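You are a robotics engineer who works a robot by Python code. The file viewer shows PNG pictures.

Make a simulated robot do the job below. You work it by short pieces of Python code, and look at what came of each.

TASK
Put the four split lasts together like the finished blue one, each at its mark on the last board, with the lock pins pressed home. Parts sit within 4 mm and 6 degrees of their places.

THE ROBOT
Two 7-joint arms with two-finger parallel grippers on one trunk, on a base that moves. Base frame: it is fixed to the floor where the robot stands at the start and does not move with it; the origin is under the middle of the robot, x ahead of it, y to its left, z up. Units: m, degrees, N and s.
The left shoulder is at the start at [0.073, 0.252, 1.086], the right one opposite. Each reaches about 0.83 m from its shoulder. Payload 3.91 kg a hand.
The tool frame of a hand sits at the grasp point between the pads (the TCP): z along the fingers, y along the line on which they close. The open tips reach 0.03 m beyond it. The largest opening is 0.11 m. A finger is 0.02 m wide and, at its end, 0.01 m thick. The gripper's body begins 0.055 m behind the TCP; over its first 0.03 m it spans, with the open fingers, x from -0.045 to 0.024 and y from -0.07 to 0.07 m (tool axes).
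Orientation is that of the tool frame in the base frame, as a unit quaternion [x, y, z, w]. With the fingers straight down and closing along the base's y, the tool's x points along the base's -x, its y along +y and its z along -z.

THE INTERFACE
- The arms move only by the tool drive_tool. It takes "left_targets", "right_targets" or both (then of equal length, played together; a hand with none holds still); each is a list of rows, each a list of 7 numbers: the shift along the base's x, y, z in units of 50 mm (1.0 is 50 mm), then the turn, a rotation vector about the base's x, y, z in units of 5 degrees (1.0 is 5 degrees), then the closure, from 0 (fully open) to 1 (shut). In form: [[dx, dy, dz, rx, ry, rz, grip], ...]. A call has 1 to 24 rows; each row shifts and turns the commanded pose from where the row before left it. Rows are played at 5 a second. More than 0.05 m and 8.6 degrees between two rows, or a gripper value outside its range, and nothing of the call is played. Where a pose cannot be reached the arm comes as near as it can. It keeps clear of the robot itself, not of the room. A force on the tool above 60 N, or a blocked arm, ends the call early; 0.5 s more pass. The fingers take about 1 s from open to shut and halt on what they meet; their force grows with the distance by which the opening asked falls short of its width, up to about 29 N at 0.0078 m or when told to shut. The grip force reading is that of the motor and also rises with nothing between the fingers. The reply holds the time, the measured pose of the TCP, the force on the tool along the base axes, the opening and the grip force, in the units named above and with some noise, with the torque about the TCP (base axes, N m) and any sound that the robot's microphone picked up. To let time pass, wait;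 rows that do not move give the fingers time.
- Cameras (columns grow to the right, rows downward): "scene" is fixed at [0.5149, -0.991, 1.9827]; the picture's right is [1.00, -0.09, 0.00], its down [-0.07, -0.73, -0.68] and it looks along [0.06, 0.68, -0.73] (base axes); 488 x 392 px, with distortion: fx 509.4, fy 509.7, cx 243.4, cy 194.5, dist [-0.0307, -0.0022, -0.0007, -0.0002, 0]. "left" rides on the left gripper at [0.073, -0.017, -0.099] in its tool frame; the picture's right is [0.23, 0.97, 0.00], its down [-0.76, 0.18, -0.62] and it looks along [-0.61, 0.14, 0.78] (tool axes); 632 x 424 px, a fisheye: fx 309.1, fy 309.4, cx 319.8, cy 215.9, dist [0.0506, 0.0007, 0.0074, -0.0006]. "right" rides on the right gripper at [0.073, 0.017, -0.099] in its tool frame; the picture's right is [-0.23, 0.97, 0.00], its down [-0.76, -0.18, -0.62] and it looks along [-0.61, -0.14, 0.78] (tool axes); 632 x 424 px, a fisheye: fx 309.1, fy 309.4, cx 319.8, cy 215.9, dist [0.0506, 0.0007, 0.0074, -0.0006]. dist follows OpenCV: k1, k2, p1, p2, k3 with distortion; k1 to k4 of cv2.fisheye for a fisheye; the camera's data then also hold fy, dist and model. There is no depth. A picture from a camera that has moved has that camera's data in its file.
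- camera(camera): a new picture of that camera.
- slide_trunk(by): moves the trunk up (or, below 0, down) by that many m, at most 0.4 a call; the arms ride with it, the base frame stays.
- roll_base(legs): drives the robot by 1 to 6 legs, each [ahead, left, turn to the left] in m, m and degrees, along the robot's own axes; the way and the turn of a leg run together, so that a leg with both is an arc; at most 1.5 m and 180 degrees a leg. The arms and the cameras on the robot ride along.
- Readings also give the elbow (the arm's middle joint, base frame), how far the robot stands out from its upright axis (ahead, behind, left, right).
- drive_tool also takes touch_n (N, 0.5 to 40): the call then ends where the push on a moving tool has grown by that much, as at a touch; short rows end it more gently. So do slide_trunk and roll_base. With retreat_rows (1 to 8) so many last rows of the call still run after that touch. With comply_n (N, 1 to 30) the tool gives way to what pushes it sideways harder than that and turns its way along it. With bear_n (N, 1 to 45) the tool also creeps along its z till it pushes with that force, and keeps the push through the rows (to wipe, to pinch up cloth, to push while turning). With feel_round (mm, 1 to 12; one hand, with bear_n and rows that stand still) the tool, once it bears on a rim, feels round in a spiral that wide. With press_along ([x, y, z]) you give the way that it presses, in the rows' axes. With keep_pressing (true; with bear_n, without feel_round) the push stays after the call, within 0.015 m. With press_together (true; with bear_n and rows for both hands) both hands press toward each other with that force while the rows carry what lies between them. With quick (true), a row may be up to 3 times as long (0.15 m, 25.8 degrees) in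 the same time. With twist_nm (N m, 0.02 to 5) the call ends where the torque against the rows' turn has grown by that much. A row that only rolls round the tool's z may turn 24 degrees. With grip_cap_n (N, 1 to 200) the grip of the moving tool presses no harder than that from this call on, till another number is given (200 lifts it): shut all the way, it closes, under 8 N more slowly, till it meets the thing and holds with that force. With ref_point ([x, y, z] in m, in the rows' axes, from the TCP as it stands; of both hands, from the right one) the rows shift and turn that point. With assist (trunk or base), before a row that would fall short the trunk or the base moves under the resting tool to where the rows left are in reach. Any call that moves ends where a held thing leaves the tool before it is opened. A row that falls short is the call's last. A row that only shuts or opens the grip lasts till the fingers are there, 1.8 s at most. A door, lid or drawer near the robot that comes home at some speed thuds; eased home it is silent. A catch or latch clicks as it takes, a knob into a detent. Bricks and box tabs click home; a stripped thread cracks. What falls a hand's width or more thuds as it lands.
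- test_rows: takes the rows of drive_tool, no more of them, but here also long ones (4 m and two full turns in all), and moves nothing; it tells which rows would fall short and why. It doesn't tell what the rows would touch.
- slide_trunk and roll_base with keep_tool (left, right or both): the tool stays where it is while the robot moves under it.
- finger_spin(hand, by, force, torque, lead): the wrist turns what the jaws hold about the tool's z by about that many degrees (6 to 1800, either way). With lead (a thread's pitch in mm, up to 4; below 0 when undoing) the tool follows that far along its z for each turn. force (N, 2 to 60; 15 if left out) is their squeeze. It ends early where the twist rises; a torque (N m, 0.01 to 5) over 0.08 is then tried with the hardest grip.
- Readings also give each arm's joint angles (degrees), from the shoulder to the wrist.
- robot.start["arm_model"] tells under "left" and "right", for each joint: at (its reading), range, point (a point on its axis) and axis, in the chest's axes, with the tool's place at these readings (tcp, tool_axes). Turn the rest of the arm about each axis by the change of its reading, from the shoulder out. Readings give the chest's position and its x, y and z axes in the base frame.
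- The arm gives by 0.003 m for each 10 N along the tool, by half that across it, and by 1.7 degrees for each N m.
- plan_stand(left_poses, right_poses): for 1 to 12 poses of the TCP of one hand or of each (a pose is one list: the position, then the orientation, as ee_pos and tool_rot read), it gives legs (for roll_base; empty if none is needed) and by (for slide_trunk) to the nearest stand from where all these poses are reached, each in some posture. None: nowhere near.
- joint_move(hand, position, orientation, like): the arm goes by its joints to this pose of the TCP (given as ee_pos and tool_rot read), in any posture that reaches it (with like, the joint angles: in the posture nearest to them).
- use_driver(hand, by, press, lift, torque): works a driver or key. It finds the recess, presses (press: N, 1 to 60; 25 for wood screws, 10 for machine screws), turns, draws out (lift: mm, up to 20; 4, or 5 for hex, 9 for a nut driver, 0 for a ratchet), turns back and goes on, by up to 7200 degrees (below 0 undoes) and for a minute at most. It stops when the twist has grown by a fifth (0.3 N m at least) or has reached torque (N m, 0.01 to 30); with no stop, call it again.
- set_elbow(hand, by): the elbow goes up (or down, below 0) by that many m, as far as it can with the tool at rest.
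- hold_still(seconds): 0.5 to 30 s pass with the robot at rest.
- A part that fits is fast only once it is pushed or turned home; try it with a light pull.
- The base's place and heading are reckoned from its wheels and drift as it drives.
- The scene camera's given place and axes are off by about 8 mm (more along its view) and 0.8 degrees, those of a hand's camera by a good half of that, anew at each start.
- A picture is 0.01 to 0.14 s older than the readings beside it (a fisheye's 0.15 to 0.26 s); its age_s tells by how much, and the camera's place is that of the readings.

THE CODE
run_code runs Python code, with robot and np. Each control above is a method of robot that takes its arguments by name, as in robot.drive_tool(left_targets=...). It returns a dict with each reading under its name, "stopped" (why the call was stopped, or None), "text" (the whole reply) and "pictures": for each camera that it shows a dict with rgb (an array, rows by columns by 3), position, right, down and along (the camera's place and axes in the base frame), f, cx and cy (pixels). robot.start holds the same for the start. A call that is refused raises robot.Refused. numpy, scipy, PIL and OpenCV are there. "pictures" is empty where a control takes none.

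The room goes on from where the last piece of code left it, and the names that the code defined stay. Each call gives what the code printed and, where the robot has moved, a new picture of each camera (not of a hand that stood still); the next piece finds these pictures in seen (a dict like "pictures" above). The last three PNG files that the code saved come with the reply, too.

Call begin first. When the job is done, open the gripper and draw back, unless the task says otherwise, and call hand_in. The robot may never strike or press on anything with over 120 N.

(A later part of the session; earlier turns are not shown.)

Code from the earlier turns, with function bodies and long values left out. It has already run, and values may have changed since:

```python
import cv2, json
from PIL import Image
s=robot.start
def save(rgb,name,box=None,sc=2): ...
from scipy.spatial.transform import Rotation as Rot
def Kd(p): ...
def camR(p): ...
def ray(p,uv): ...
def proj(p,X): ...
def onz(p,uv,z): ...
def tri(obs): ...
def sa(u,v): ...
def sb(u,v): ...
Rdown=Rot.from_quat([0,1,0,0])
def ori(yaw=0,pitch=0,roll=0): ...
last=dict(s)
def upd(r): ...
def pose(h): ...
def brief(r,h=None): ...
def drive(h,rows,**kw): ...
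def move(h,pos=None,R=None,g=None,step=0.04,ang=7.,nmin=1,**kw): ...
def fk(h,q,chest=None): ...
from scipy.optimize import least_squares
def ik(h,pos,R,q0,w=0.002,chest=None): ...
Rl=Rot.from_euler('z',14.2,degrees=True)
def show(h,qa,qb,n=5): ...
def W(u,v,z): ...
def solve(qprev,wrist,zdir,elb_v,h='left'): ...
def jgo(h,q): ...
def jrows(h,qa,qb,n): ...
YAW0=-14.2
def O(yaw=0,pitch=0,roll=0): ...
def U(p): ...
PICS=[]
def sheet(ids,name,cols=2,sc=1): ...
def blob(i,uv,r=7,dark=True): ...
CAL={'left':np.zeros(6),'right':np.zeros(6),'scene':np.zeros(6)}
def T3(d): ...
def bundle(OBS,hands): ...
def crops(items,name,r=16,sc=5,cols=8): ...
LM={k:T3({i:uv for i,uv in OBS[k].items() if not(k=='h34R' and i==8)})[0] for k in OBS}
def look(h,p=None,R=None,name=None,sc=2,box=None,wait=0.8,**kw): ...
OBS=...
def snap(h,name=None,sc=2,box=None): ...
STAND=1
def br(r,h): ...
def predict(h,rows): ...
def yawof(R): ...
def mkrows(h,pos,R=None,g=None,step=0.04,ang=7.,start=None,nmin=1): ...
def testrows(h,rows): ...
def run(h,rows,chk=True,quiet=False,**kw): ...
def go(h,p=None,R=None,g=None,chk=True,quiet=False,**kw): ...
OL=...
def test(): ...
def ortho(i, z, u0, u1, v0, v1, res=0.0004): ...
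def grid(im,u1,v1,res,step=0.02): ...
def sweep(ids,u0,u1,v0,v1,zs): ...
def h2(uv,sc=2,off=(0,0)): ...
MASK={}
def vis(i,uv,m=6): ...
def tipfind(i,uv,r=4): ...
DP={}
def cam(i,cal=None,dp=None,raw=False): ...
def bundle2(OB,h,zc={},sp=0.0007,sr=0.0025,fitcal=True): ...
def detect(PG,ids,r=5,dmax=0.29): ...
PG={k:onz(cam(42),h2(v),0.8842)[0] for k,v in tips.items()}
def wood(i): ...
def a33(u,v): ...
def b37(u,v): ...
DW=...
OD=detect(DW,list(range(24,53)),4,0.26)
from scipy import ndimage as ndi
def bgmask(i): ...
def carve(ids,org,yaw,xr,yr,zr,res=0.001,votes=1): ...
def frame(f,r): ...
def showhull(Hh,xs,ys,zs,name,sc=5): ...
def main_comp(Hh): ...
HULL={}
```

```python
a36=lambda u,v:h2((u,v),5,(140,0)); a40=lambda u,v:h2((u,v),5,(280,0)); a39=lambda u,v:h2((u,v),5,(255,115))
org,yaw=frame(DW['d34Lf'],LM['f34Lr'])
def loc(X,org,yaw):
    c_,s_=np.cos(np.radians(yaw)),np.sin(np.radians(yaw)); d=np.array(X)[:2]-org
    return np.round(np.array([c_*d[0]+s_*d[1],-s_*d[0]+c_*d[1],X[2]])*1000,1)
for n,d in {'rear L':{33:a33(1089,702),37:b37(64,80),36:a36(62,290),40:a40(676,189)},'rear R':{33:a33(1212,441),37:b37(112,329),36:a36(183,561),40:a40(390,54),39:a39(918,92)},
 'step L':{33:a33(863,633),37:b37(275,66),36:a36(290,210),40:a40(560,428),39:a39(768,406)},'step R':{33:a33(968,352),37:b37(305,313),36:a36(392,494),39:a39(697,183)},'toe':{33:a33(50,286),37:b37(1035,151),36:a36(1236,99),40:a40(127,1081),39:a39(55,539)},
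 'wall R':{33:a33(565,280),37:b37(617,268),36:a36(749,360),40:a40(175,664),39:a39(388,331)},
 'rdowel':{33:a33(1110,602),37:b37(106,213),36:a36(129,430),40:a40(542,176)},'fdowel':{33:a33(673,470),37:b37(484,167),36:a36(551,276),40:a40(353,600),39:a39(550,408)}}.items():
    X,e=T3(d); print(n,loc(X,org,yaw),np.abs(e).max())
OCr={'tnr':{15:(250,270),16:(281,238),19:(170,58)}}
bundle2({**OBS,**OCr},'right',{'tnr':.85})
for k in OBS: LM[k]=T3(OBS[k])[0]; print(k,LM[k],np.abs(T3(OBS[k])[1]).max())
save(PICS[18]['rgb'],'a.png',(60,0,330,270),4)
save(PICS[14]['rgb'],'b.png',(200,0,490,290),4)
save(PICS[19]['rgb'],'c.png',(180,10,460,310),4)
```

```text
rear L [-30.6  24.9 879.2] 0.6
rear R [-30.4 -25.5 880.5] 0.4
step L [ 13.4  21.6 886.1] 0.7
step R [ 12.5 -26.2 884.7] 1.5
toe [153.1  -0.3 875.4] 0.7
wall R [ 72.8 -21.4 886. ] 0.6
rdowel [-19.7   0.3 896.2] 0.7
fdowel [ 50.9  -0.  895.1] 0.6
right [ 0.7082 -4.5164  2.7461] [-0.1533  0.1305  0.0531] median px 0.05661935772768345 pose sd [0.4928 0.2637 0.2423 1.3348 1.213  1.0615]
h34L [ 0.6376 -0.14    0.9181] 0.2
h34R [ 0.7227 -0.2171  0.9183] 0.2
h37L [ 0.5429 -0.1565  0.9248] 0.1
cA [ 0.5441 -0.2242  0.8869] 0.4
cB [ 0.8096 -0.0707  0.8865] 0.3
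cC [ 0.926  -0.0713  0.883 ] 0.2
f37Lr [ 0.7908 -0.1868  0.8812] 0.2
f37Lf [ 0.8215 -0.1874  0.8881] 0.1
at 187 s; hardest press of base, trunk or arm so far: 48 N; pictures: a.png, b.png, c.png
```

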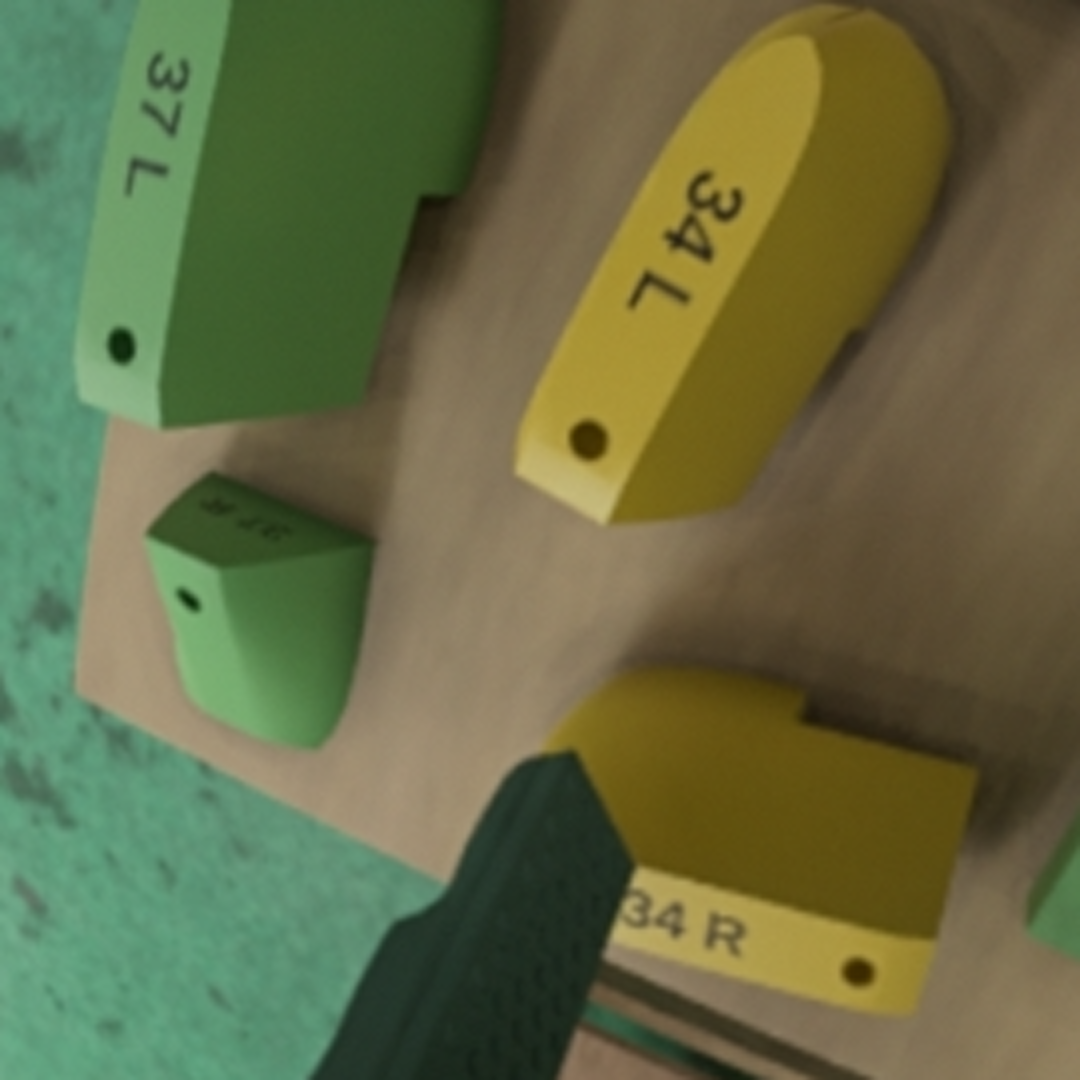

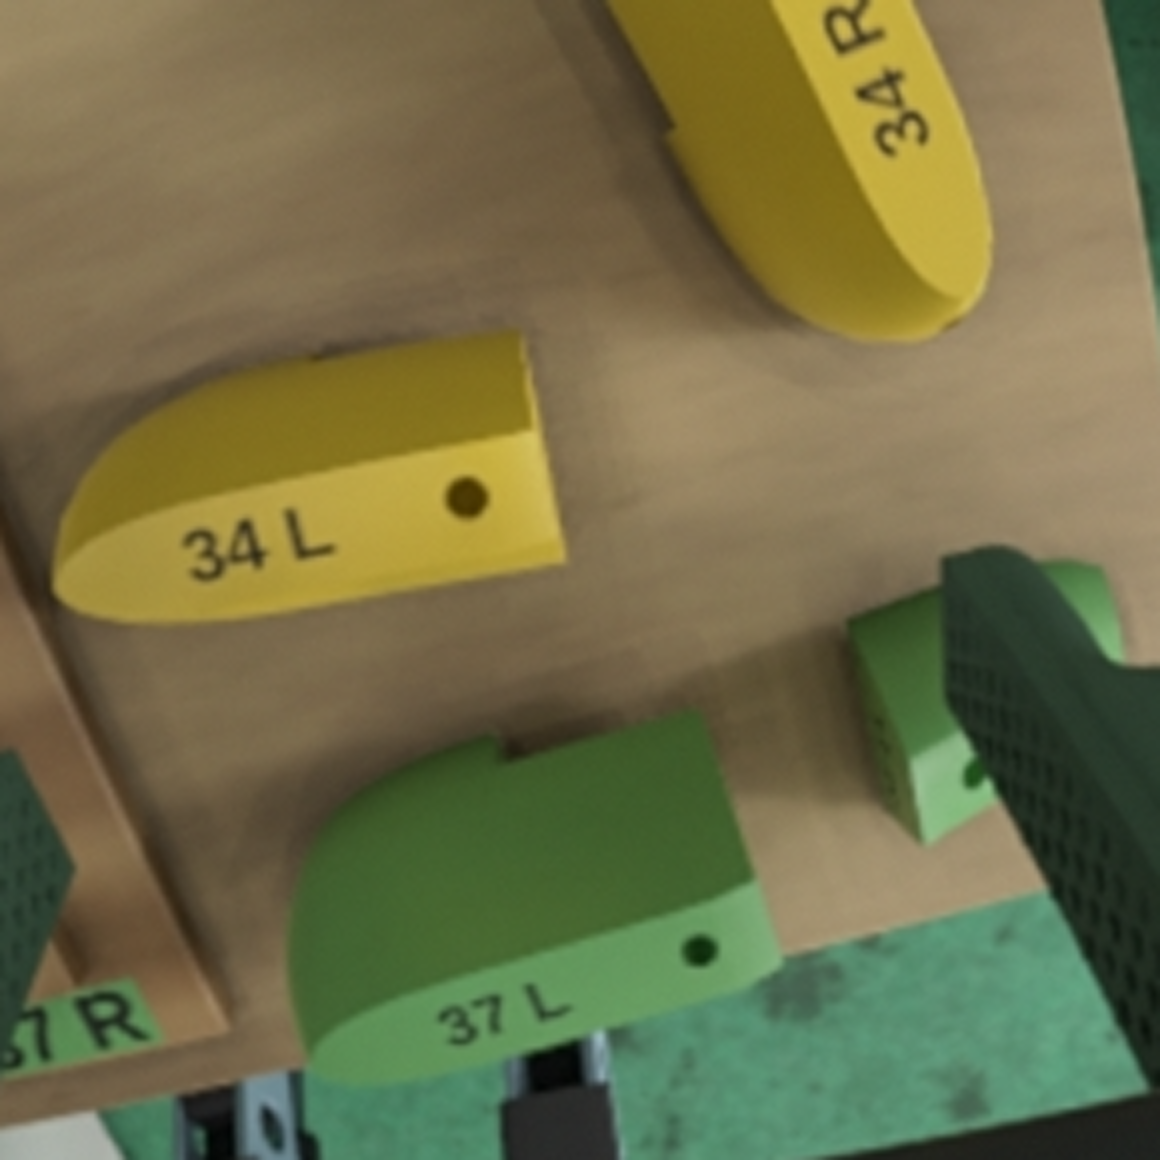

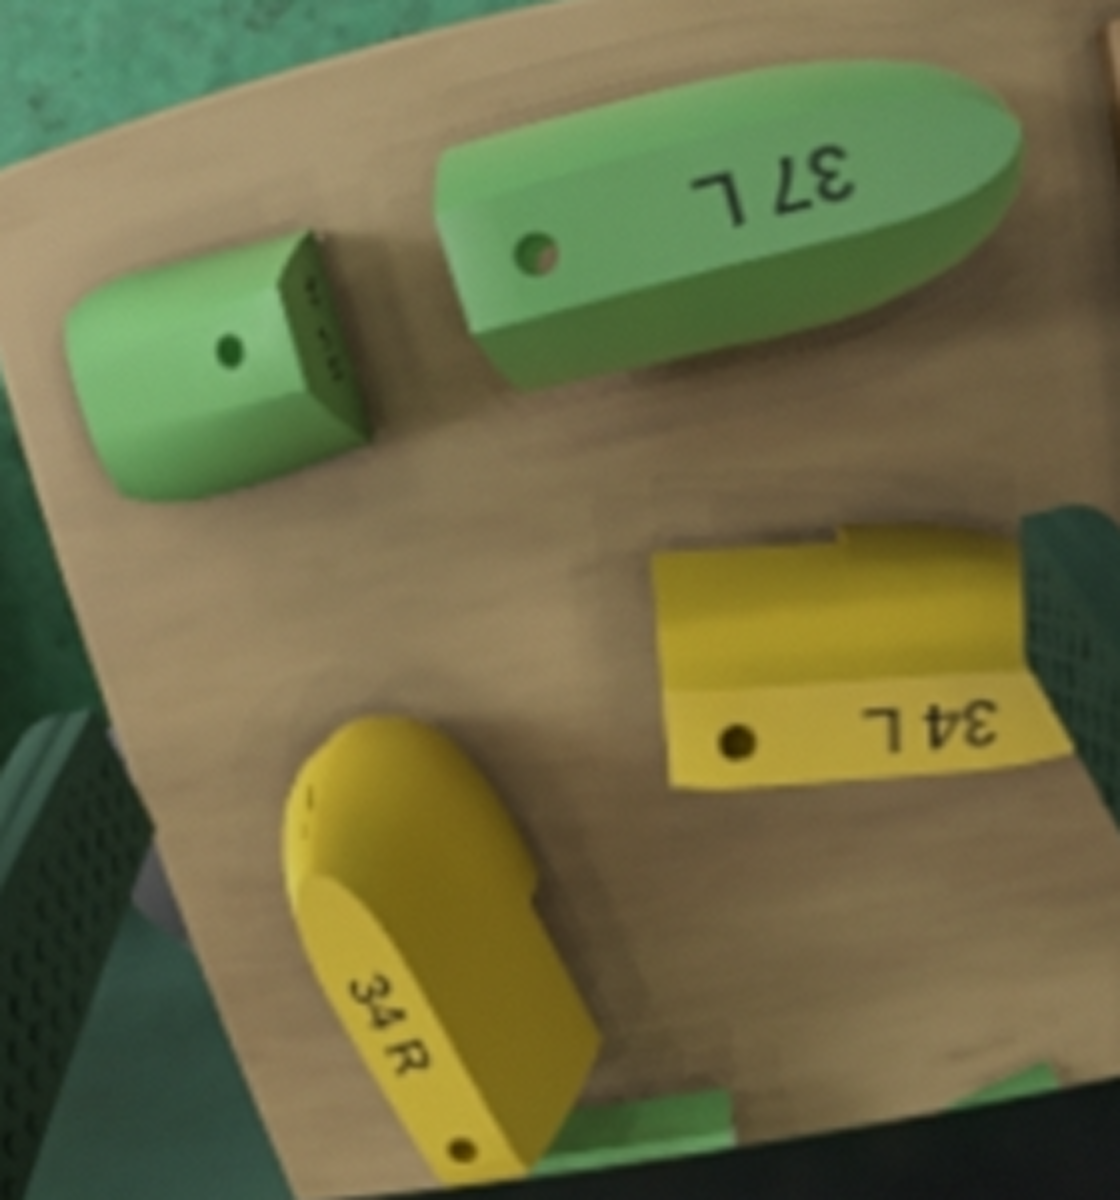

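```python
a18=lambda u,v:h2((u,v),4,(60,0)); a14=lambda u,v:h2((u,v),4,(200,0)); a19=lambda u,v:h2((u,v),4,(180,10))
def pr(n,d):
    X,e=T3(d); print(n,(X*1000).round(1),np.abs(e).max()); return X
pr('34L top front near',{18:a18(517,472),14:a14(566,561),19:a19(667,690)})
pr('34L top front far',{18:a18(606,525),14:a14(533,428),19:a19(672,786)})
pr('34L top back',{18:a18(805,35),14:a14(54,585),20:(471,82)})
pr('34L bot front far',{18:a18(745,500),14:a14(521,331)})
pr('37L top front near',{18:a18(80,398),14:a14(781,965),19:a19(438,205)})
pr('37L top front far',{18:a18(162,428),14:a14(754,880),19:a19(473,335)})
pr('37L bot front far',{18:a18(365,402),14:a14(700,708),19:a19(519,392)})
pr('37L notch top',{18:a18(420,199),14:a14(506,762)})
pr('37L notch bot',{18:a18(462,196),14:a14(497,733)})
pr('37L top back',{14:a14(308,1058),19:a19(1023,135)})
pr('cA top near',{18:a18(147,537),14:a14(926,845),19:a19(279,284)})
pr('cA top far',{18:a18(220,569),14:a14(910,757),19:a19(303,390)})
pr('cA bot near',{18:a18(213,472),19:a19(310,231)})
pr('cA bot far',{18:a18(373,545),14:a14(848,623),19:a19(372,440)})
def redmask(i):
    r=PICS[i]['rgb'].astype(float)+1; return (r[...,0]/(r[...,1]+r[...,2])*2>2.0)&(r[...,0]>50)
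for i in (30,31,49,50,51,52,29,28):
    lab,n=ndi.label(redmask(i)); print(i,[(tuple(np.round(ndi.center_of_mass(lab==k)[::-1],1).tolist()),int((lab==k).sum())) for k in range(1,n+1) if (lab==k).sum()>40])
save(PICS[49]['rgb'],'a.png',(440,20,632,290),4)
save(PICS[51]['rgb'],'b.png',(40,10,200,170),6)
```

```text
34L top front near [ 624.5 -151.7  917.1] 3.1
34L top front far [ 645.2 -153.9  915.4] 0.1
34L top back [645.6 -63.9 916.9] 1.5
34L bot front far [ 658.1 -155.5  863.2] 0.9
37L top front near [ 530.7 -171.6  919.6] 0.9
37L top front far [ 553.7 -170.1  921.7] 0.2
37L bot front far [ 567.9 -169.9  867.3] 0.6
37L notch top [ 565.4 -123.2  863.6] 0.3
37L notch bot [ 568.1 -121.5  850.4] 0.1
37L top back [537.6 -71.4 921.3] 0.7
cA top near [ 534.3 -209.3  893.9] 0.8
cA top far [ 555.7 -209.3  893.6] 0.2
cA bot near [ 520.8 -210.1  850.1] 0.0
cA bot far [ 571.9 -208.8  851.3] 0.6
30 [((79.6, 24.4), 377), ((135.7, 27.6), 415), ((200.6, 34.9), 436), ((272.2, 47.2), 407), ((345.0, 64.3), 417), ((412.0, 84.4), 423), ((470.1, 105.8), 380), ((517.6, 126.0), 327), ((264.6, 171.6), 305), ((300.4, 182.1), 316)]
31 [((58.3, 28.2), 498), ((118.6, 31.0), 564), ((191.0, 38.3), 612), ((272.0, 51.6), 624), ((354.0, 71.2), 606), ((428.3, 94.6), 551), ((490.0, 118.5), 474), ((538.5, 139.9), 391), ((269.4, 165.5), 342), ((305.3, 177.6), 343)]
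49 [((563.3, 52.4), 520), ((542.0, 121.9), 502), ((515.7, 190.5), 459), ((595.6, 232.5), 301), ((575.3, 260.9), 274)]
50 [((573.0, 4.9), 301), ((555.9, 68.1), 501), ((628.4, 130.8), 92), ((533.1, 137.9), 482), ((618.2, 164.8), 330), ((506.0, 205.2), 430)]
51 [((88.6, 52.2), 680), ((87.7, 135.2), 577), ((91.4, 199.2), 99)]
52 [((85.5, 51.0), 657), ((84.7, 133.5), 572)]
29 [((27.4, 113.9), 293), ((70.5, 119.6), 323), ((121.0, 127.0), 361), ((243.9, 148.7), 375), ((310.3, 162.5), 366), ((373.2, 176.7), 354)]
28 [((126.2, 119.5), 359), ((250.0, 140.6), 368), ((316.0, 154.2), 364), ((378.6, 168.6), 357), ((481.2, 195.9), 289), ((520.0, 207.3), 248), ((302.7, 251.6), 83)]
at 187 s; hardest press of base, trunk or arm so far: 48 N; pictures: a.png, b.png
```

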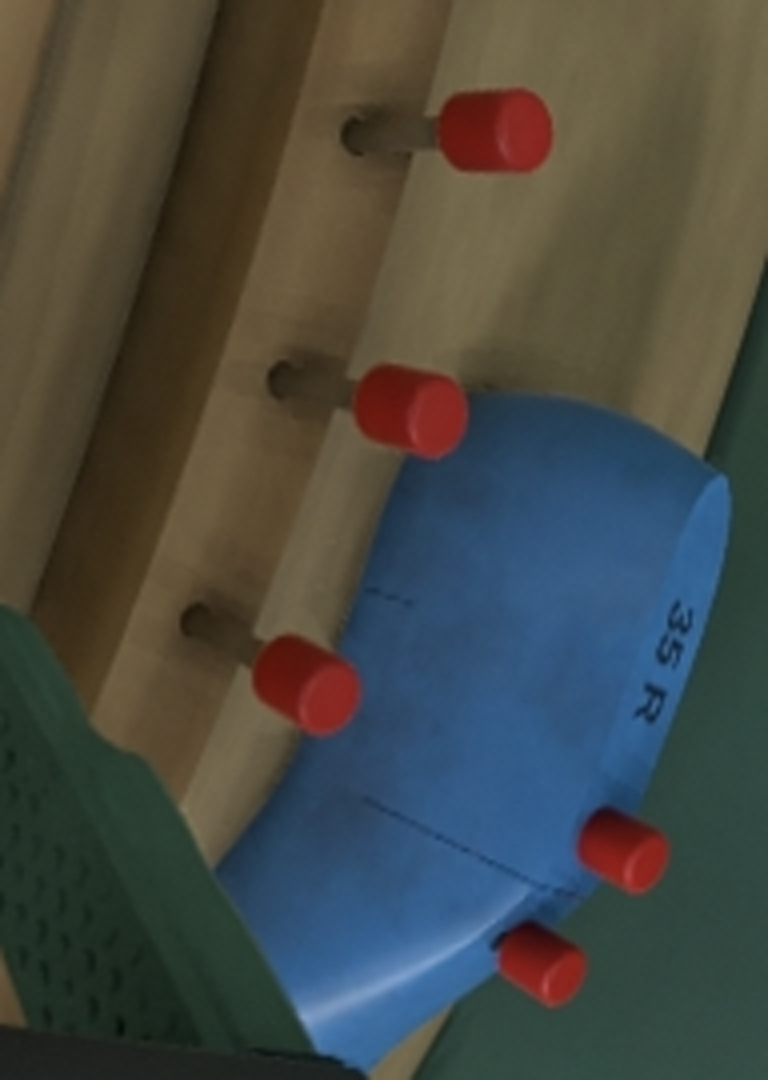

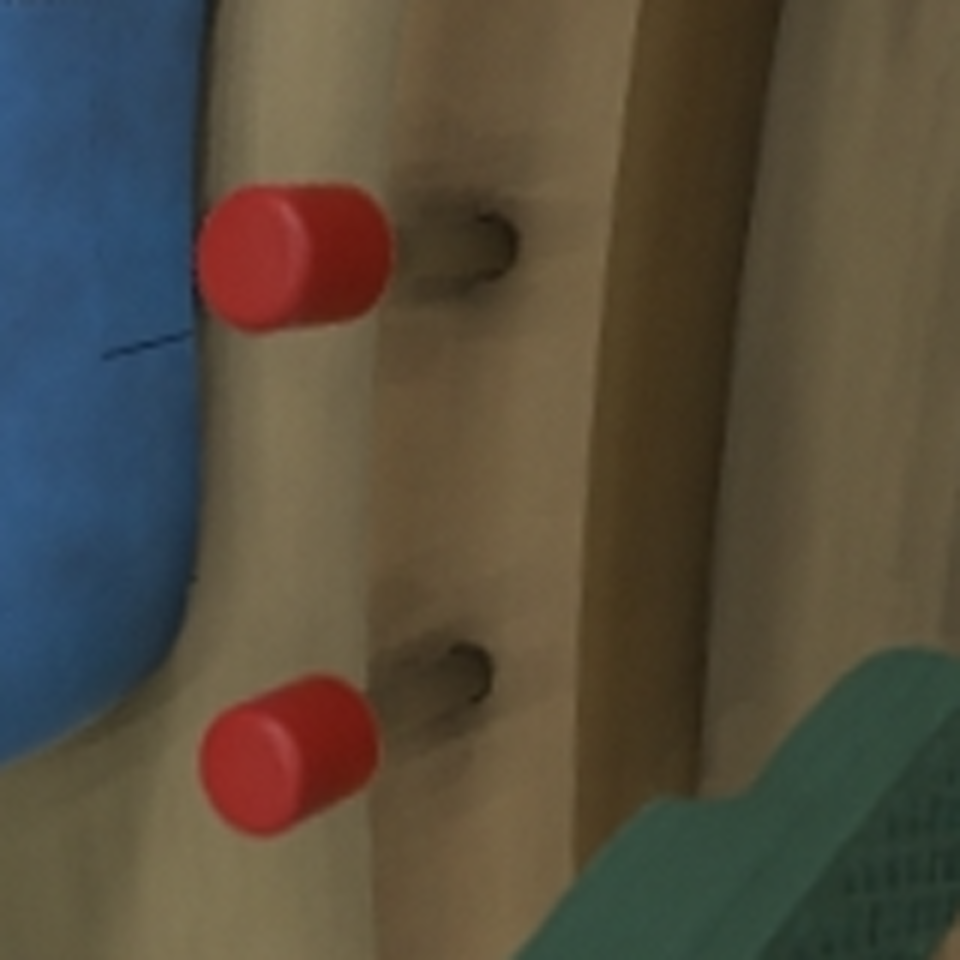

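```python
for i,k in [(19,'h37L'),(15,'h34L'),(20,'h34L'),(16,'h37L'),(14,'h34L')]:
    d=LM[k]-cam(i)['position']; print(i,k,np.degrees(d[:2]/-d[2]).round(1))
PIN=[]
c30=[(79.6,24.4),(135.7,27.6),(200.6,34.9),(272.2,47.2),(345.0,64.3),(412.0,84.4),(470.1,105.8),(517.6,126.0),(264.6,171.6),(300.4,182.1)]
c31=[(58.3,28.2),(118.6,31.0),(191.0,38.3),(272.0,51.6),(354.0,71.2),(428.3,94.6),(490.0,118.5),(538.5,139.9),(269.4,165.5),(305.3,177.6)]
def reds(i):
    lab,n=ndi.label(redmask(i)); return [(np.array(ndi.center_of_mass(lab==k)[::-1]),int((lab==k).sum())) for k in range(1,n+1) if (lab==k).sum()>150]
for k in range(10):
    X=T3({30:c30[k],31:c31[k]})[0] if k>=8 else onz(cam(30),c30[k],0.915)[0]
    d={30:c30[k],31:c31[k]}
    for i in (28,29,49,50,51,52):
        uv=proj(cam(i),X)[0]
        for c,a in reds(i):
            if np.hypot(*(c-uv))<16 and vis(i,c,14) and a>250: d[i]=c
    X,e=T3(d); PIN.append(X); print(k,(X*1000).round(1),list(d),np.abs(e).max())
a49=lambda u,v:h2((u,v),4,(440,20)); a51=lambda u,v:h2((u,v),6,(40,10))
pr('pin6 top',{49:a49(525,130),51:a51(252,258)}); pr('pin6 base',{49:a49(360,135),51:a51(485,248)})
pr('pin top',{49:a49(525,130),51:a51(250,770)}); pr('pin base',{49:a49(360,135),51:a51(465,676)})
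pr('pin top',{49:a49(440,417),51:a51(252,258)}); pr('pin base',{49:a49(287,380),51:a51(485,248)})
a31=lambda u,v:h2((u,v),4,(120,30)); a30=lambda u,v:h2((u,v),4,(120,40))
pr('blue heel pin top',{49:a49(645,862),31:a31(742,617),30:a30(724,587)}); pr('blue cone pin top',{49:a49(563,977),31:a31(598,567),30:a30(579,543)})
pr('blue back top',{49:a49(720,474),31:a31(1106,611),30:a30(1082,601)})
```

```text
19 h37L [-2.9 -3.8]
15 h34L [-1.8  1.8]
20 h34L [-2.9  4.7]
16 h37L [-7.9 -3.8]
14 h34L [-11.1   6.4]
0 [857.1 -16.1 926.2] [30, 31, 28] 1.1
1 [857.8  33.  925.3] [30, 31, 29] 0.7
2 [858.2  84.1 926.8] [30, 31, 28, 29, 50] 1.7
3 [858.7 134.  926.9] [30, 31, 28, 29, 50] 2.0
4 [859.2 183.9 927.5] [30, 31, 28, 49, 50, 51] 2.3
5 [859.9 233.9 927. ] [30, 31, 29, 49, 51] 1.9
6 [860.7 284.  926.8] [30, 31, 28, 29, 49, 52] 1.4
7 [861.4 334.1 926.1] [30, 31, 29, 52] 0.8
8 [954.8 144.  933.1] [30, 31, 49] 1.0
9 [954.8 173.9 937.9] [30, 31, 49] 1.0
pin6 top [ 654.4  172.3 1172.9] 1142.4
pin6 base [ 662.8  174.2 1180.6] 1301.9
pin top [ 802.4  230.6 1001.1] 61.1
pin base [801.  230.2 978.3] 52.9
pin top [ 748.   194.6 1064.3] 190.7
pin base [ 764.4  196.8 1032. ] 102.8
blue heel pin top [954.6 174.5 944.1] 0.9
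blue cone pin top [953.8 144.9 939.8] 1.0
blue back top [953.1 252.5 924.1] 1.4
at 187 s; hardest press of base, trunk or arm so far: 48 N; pictures: none, as the robot has not moved
```

```python
pr('pin5 top',{49:a49(440,417),51:a51(250,770)}); pr('pin5 base',{49:a49(287,380),51:a51(465,676)})
pr('pin4 top',{49:a49(329,703),51:a51(252,258)}); pr('pin4 base',{49:a49(200,622),51:a51(485,248)})
# map frame = uvz of stand 1; each stand has its own yaw and shift
STF={0:(14.2,np.zeros(3)),1:(14.2,np.zeros(3))}
def setstand(k):
    global STAND,Rl,TU,YAW0
    STAND=k; Rl=Rot.from_euler('z',STF[k][0],degrees=True); TU=STF[k][1]; YAW0=-STF[k][0]
setstand(1)
def W(u,v,z): return Rl.inv().apply(np.array([u,v,z])-TU)
def U(p): return Rl.apply(p)+TU
def V(p): return Rl.apply(p)
def br(r,h):
    R=Rot.from_quat(r[h+'_tool_rot']); e=(Rl*R*Rdown.inv()).as_euler('ZYX',degrees=True)
    print(h[0],'uvz',U(r[h+'_ee_pos']).round(4),'ypr',e.round(1),'F',V(r.get(h+'_mean force',r[h+'_contact_force']) if r is not last else r[h+'_contact_force']).round(1),'T',V(r[h+'_torque']).round(2),'w',r[h+'_gripper_width'],'gf',r[h+'_gripper_force'],'q',np.round(r[h+'_joint angles']).astype(int),'elb',U(r[h+'_elbow']).round(3))
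    for l in r['text'].split('\n'):
        k=l.split(':')[0]
        if not (k in s or k=='time_s' or 'joints allow' in l or 'so far' in l or 'mean force' in l): print('  >>',l)
def cam(i,cal=None,dp=None,raw=False):
    p=dict(PICS[i]); c=(CAL if cal is None else cal)[p['hand']]
    if 'R' not in PICS[i]: PICS[i]['R']=camR(p)
    R=PICS[i]['R']; pos=p['position']+R@c[:3]; R2=R@Rot.from_rotvec(c[3:6]).as_matrix()
    a,t=STF[p['stand']]; a=np.radians(a); M=np.array([[np.cos(a),-np.sin(a),0],[np.sin(a),np.cos(a),0],[0,0,1]]); pos=M@pos+t; R2=M@R2
    d=(DP if dp is None else dp).get(i)
    if d is not None and not raw: pos=pos+d[:3]; R2=Rot.from_rotvec(d[3:]).as_matrix()@R2
    p['position']=pos; p['right'],p['down'],p['along']=R2.T; return p
def enh(i,name,box=None,sc=2,gain=2.2):
    im=np.clip(PICS[i]['rgb'].astype(float)*gain,0,255).astype(np.uint8); save(im,name,box,sc)
enh(32,'a.png',(250,100,560,280),4,1.8); enh(40,'b.png',(430,0,632,260),4,1.8); enh(35,'c.png',(380,150,632,424),3,1.2)
```

```text
pin5 top [860.9 234.2 934.1] 0.4
pin5 base [859.5 234.2 893.2] 0.2
pin4 top [857.4 184.  937.2] 0.0
pin4 base [859.2 184.6 893. ] 0.1
at 187 s; hardest press of base, trunk or arm so far: 48 N; pictures: a.png, b.png, c.png
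```

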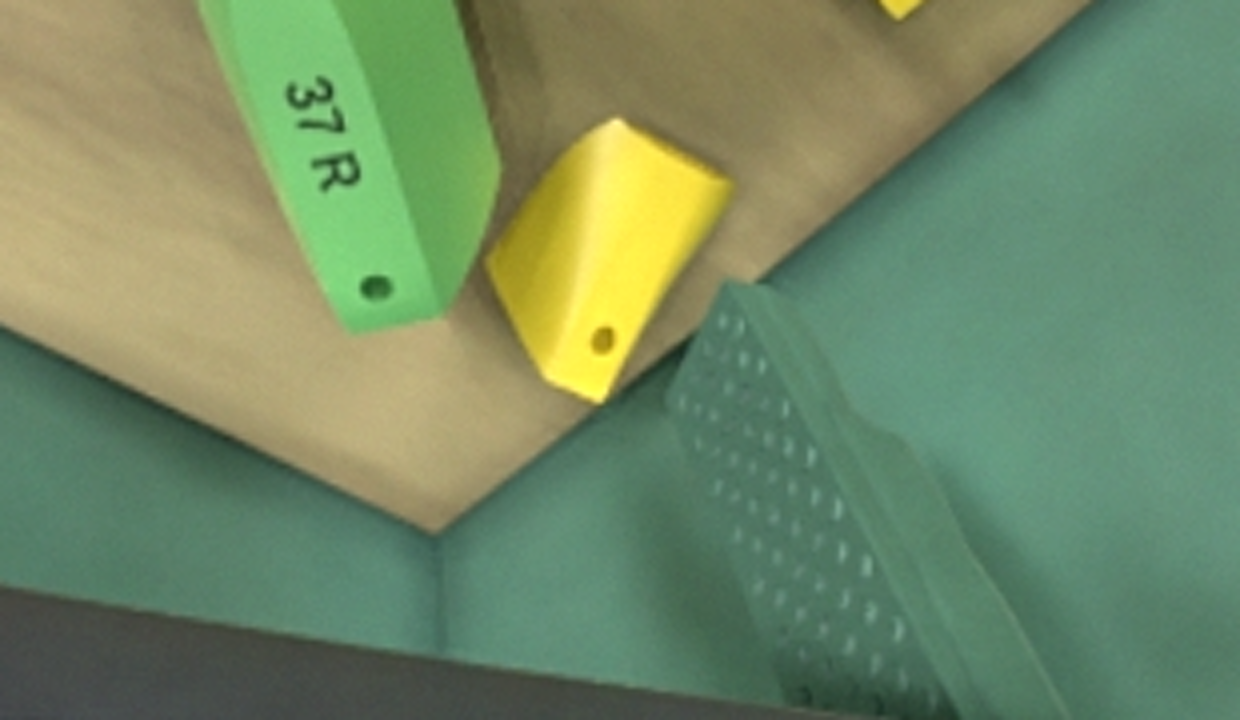

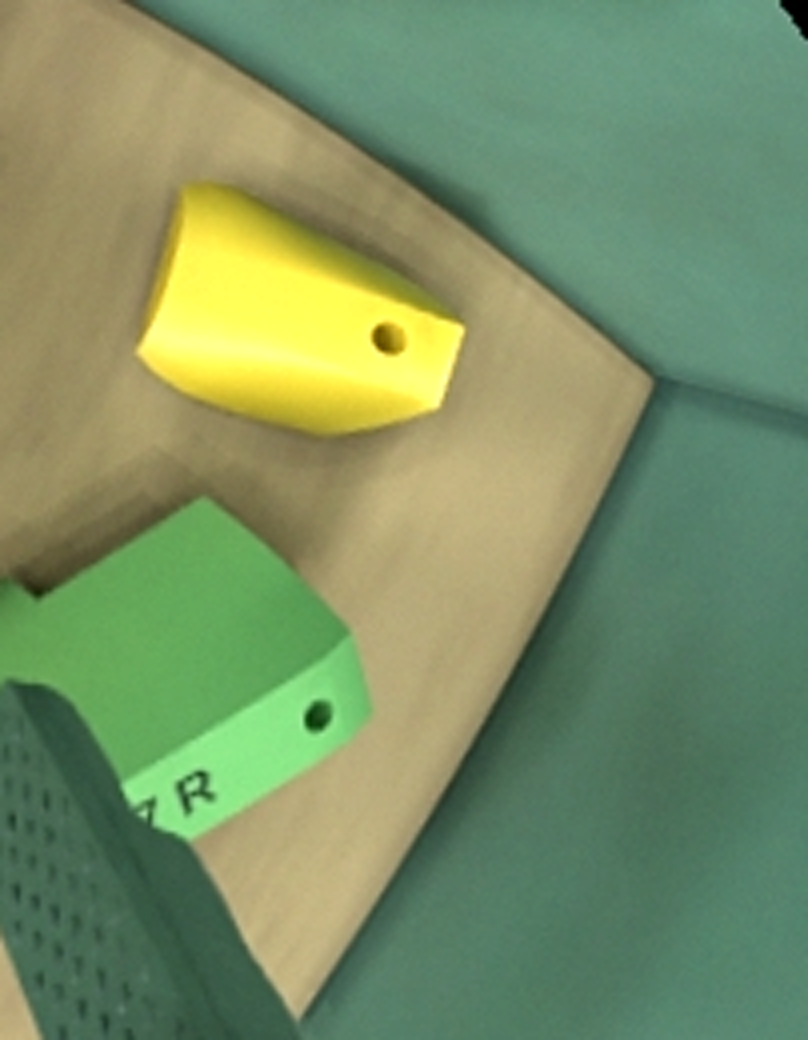

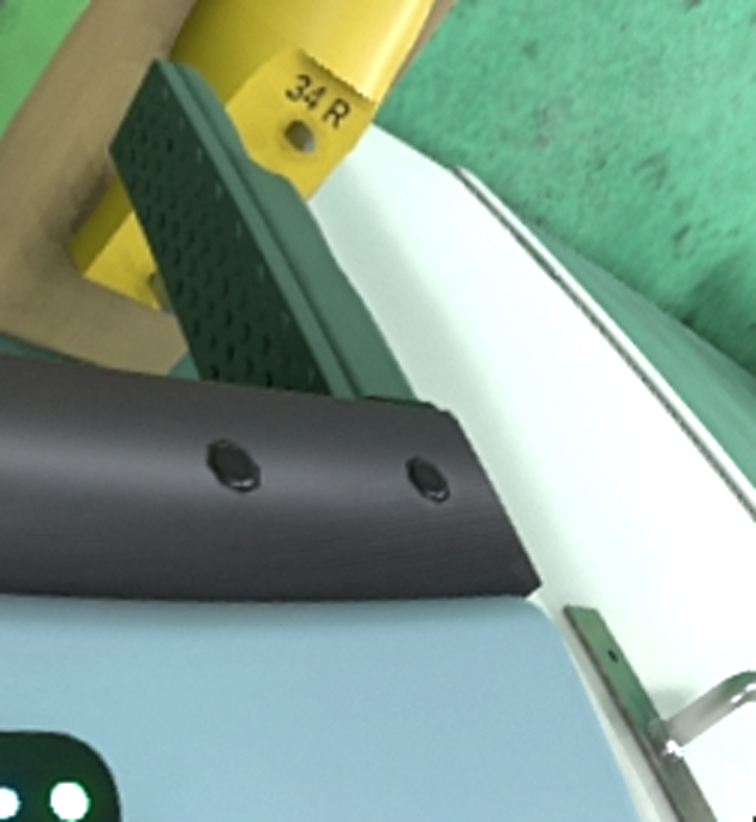

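```python
def register(ids,r=7,show=True):
    # fit the stand's yaw and shift so that the mapped landmarks match these pictures
    k=STAND; a0,t0=STF[k]
    for rr in (r,4):
        ob=[]
        for i in ids:
            c=cam(i)
            for n,X in PG.items():
                if n in GONE: continue
                uv=proj(c,X)[0]
                if np.linalg.norm(X-c['position'])<0.3 and vis(i,uv,rr+3):
                    t=tipfind(i,uv,rr)
                    if t: ob.append((i,X,np.array(t)))
        c0=np.array([0.72,0.16,0]); a1,t1=STF[k]
        def put(x):
            Rz=Rot.from_euler('z',x[0],degrees=True); STF[k]=(a1+x[0],Rz.apply(t1-c0)+c0+np.array([x[1],x[2],0])/1000)
        def f(x):
            put(x); cs={i:cam(i) for i in ids}; return np.concatenate([proj(cs[i],X)[0]-t for i,X,t in ob])
        o=least_squares(f,np.zeros(3),loss='cauchy',f_scale=1.5); put(o.x)
    setstand(k); print('stand',k,STF[k],'n',len(ob),'median px',np.median(np.abs(o.fun)).round(2))
GONE=set()
def newstand(legs):
    r=upd(robot.roll_base(legs=legs)); k=max(STF)+1; STF[k]=(STF[STAND][0],STF[STAND][1].copy()); setstand(k)
    print(r['stopped'],r['robot x, y, heading'],'chest',U(r['chest position'])); br(r,'left'); return r
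go('left',(0.68,0.26,1.03),O(0,10),quiet=True)
newstand([[0.045,-0.09,0]])
ids=[look('left',(0.73,0.17,0.98),O(0,18)),look('left',(0.72,0.2,0.98),O(-60,15))]
register(ids)
def overlay(i,pts,name,sc=2,box=None):
    im=cv2.resize(PICS[i]['rgb'],None,fx=sc,fy=sc,interpolation=cv2.INTER_CUBIC).copy()
    for uv in proj(cam(i),np.array(pts)): cv2.drawMarker(im,(int(round((uv[0]+.5)*sc-.5)),int(round((uv[1]+.5)*sc-.5))),(255,0,255),cv2.MARKER_CROSS,7,1)
    if box: im=im[box[1]*sc:box[3]*sc,box[0]*sc:box[2]*sc]
    Image.fromarray(im).save(name)
overlay(ids[0],list(PG.values()),'a.png')
```

```text
None [0.2529, -0.2237, -14.4] chest [ 0.3306 -0.156   1.1982]
l uvz [0.7239 0.1673 1.0278] ypr [ 0.2 10.  -0.1] F [ 0.  -0.1  0.5] T [-0.04  0.02  0.04] w 0.11 gf 0.1 q [ 128   62 -107  111  104  -92   48] elb [0.53  0.375 1.236]
stand 2 (np.float64(14.3064309250417), array([ 0.0009, -0.002 ,  0.    ])) n 20 median px 0.5
at 198 s; hardest press of base, trunk or arm so far: 48 N; pictures: scene, right, left, a.png
```

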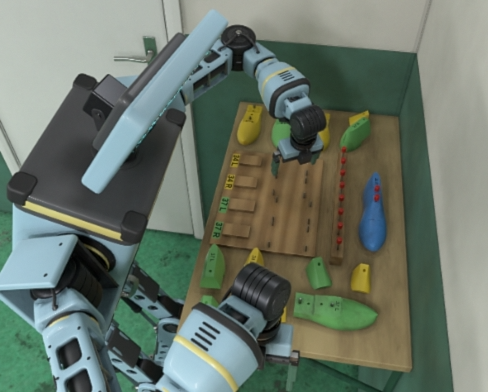

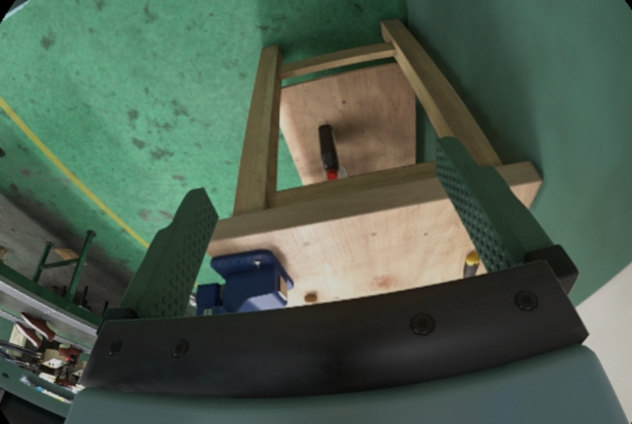

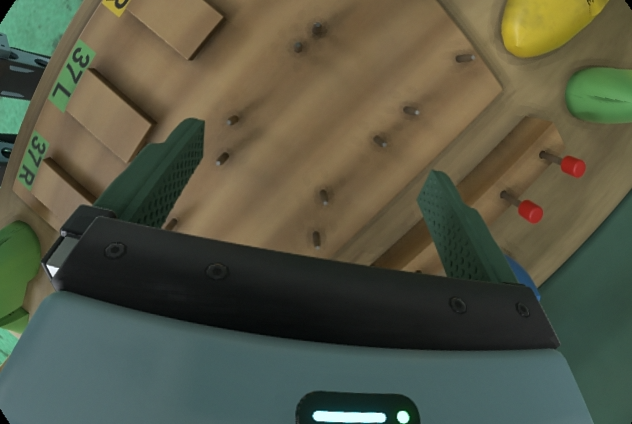

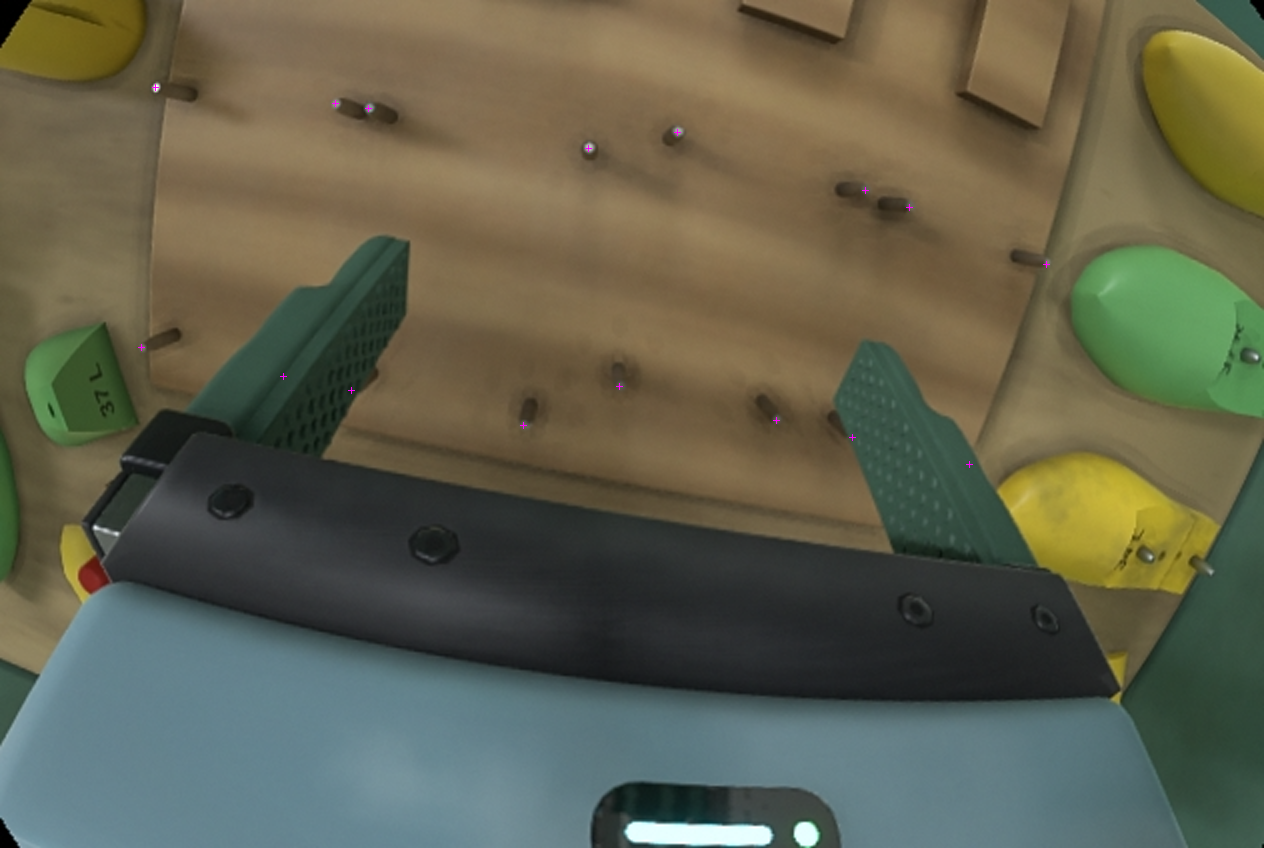

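```python
def toolcam(h):
    # camera in the tool frame, averaged from the stored pictures, with the calibration
    Ps=[];Rs=[]
    for i,p in enumerate(PICS):
        if p['hand']==h and i>=10:
            Rt=Rot.from_quat(p['quat']); Ps.append(Rt.inv().apply(p['position']-p['tcp'])); Rs.append(Rt.inv().as_matrix()@camR(p))
    P=np.median(Ps,0); R=Rot.from_matrix(np.array(Rs)).mean().as_matrix()
    c={k:v for k,v in [p for p in PICS if p['hand']==h][0].items() if k!='R'}
    c['position']=P+R@CAL[h][:3]; R2=R@Rot.from_rotvec(CAL[h][3:]).as_matrix(); c['right'],c['down'],c['along']=R2.T
    return c
TC={h:toolcam(h) for h in ('left','right')}; print(TC['left']['position'])
for uv in [(638,282),(600,281),(585,335),(567,338),(542,485),(642,500),(660,292),(690,295),(708,358),(730,366),(765,527)]:
    d=ray(TC['left'],h2(uv))[0]; p=TC['left']['position']; print(uv,((p+d*(0.01-p[0])/d[0])*1000).round(1))
FORE={'34L':frame(DW['d34Lf'],LM['f34Lr']),'37R':frame(DW['d37Rf'],LM['f37Rr']),'34R':frame(DW['d34Rf'],LM['f34Rr'])}
def at(fr,x,y=0,z=0):
    org,yaw=fr; c_,s_=np.cos(np.radians(yaw)),np.sin(np.radians(yaw)); return np.array([org[0]+c_*x-s_*y,org[1]+s_*x+c_*y,z])
def G(w): return float(np.clip(1-w/0.11,0,1))
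go('left',(0.77,0.42,1.02),O(-92.5),quiet=True,g=G(0.095))
i=look('left',at(FORE['34L'],0.072,-0.001,0.96),O(FORE['34L'][1])); br(last,'left')
overlay(i,[LM['f34Lf'],LM['f34Lr'],DW['d34Lf'],at(FORE['34L'],0.153,0,0.8754)],'a.png')
```

```text
[ 0.0686 -0.0154 -0.103 ]
(638, 282) [10.  -0.9 27.6]
(600, 281) [10.  -9.6 23.8]
(585, 335) [ 10.  -11.3  -1.3]
(567, 338) [ 10.  -14.5  -3.7]
(542, 485) [ 10.  -14.4 -42.9]
(642, 500) [ 10.   -0.5 -42.5]
(660, 292) [10.   4.2 24.8]
(690, 295) [10.  11.5 26.8]
(708, 358) [10.  13.1 -0.4]
(730, 366) [10.  17.5 -1.6]
(765, 527) [ 10.   17.5 -43.9]
l uvz [0.7883 0.4607 0.9571] ypr [-92.4   0.4  -0.1] F [-1.2  0.1 -0.4] T [ 0.   -0.02  0.02] w 0.0949 gf 0.0 q [ 117   71 -109   66   97  -80  -98] elb [0.49  0.4   1.196]
at 202 s; hardest press of base, trunk or arm so far: 48 N; pictures: scene, left, a.png
```

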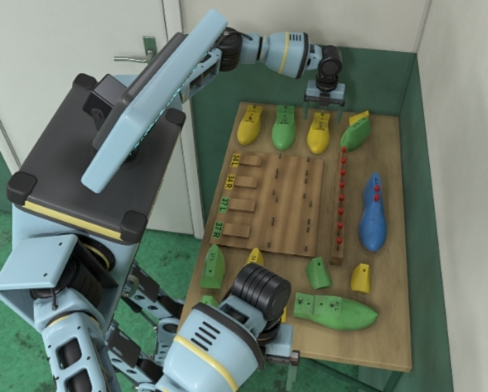

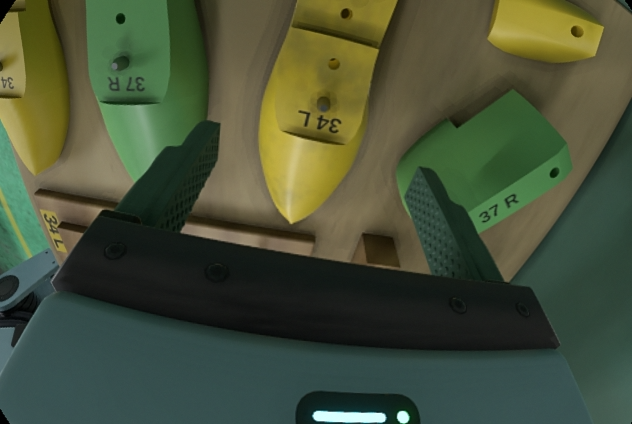

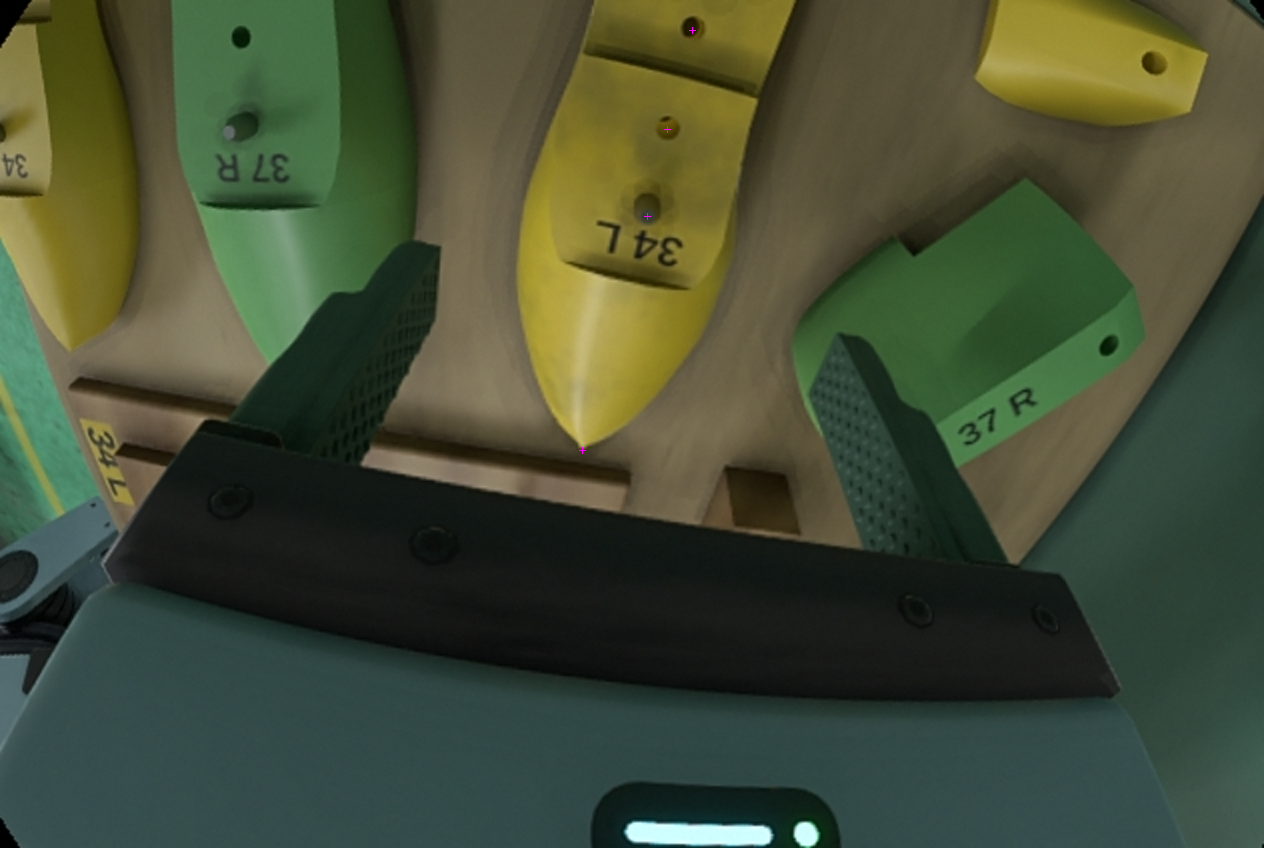

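```python
print(onz(cam(i),[h2((795,345)),h2((835,283))],0.86))
def fine(h,p,R=None,tol=0.0005,n=3,g=None):
    # correct the rest error, keeping the commanded-measured offset in mind
    for k in range(n):
        pm,Rm=pose(h); d=np.linalg.norm(U(pm)-p); a=0 if R is None else np.degrees((R*Rm.inv()).magnitude())
        if d<tol and a<0.25: break
        rows=mkrows(h,W(*p),R,g,step=0.02); rows=rows+[[0]*6+[rows[-1][6]]]
        run(h,rows,chk=False,quiet=True)
    return last
fr=FORE['34L']; Rg=O(fr[1])
go('left',at(fr,0.072,-0.001,0.925),Rg,g=G(0.088),quiet=True); fine('left',at(fr,0.072,-0.001,0.925),Rg); br(last,'left')
r=go('left',at(fr,0.072,-0.001,0.8835),Rg,step=0.008,touch_n=5)
i=look('left',name='a.png',wait=0.5)
```

```text
[[0.8548 0.4298 0.86  ]
 [0.8609 0.4578 0.86  ]]
l uvz [0.7854 0.4581 0.9239] ypr [-92.4  -0.    0.4] F [-0.8 -0.4 -0.3] T [-0.01 -0.    0.05] w 0.088 gf 0.0 q [ 113   70 -108   66   98  -75  -98] elb [0.489 0.399 1.188]
l uvz [0.7832 0.4559 0.8831] ypr [-92.4  -0.1  -0.1] F [0.3 0.2 0.8] T [ 0.01 -0.01  0.  ] w 0.088 gf 0.0 q [ 107   69 -108   63   99  -70  -99] elb [0.496 0.393 1.173]
at 207 s; hardest press of base, trunk or arm so far: 48 N; pictures: scene, left, a.png
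```

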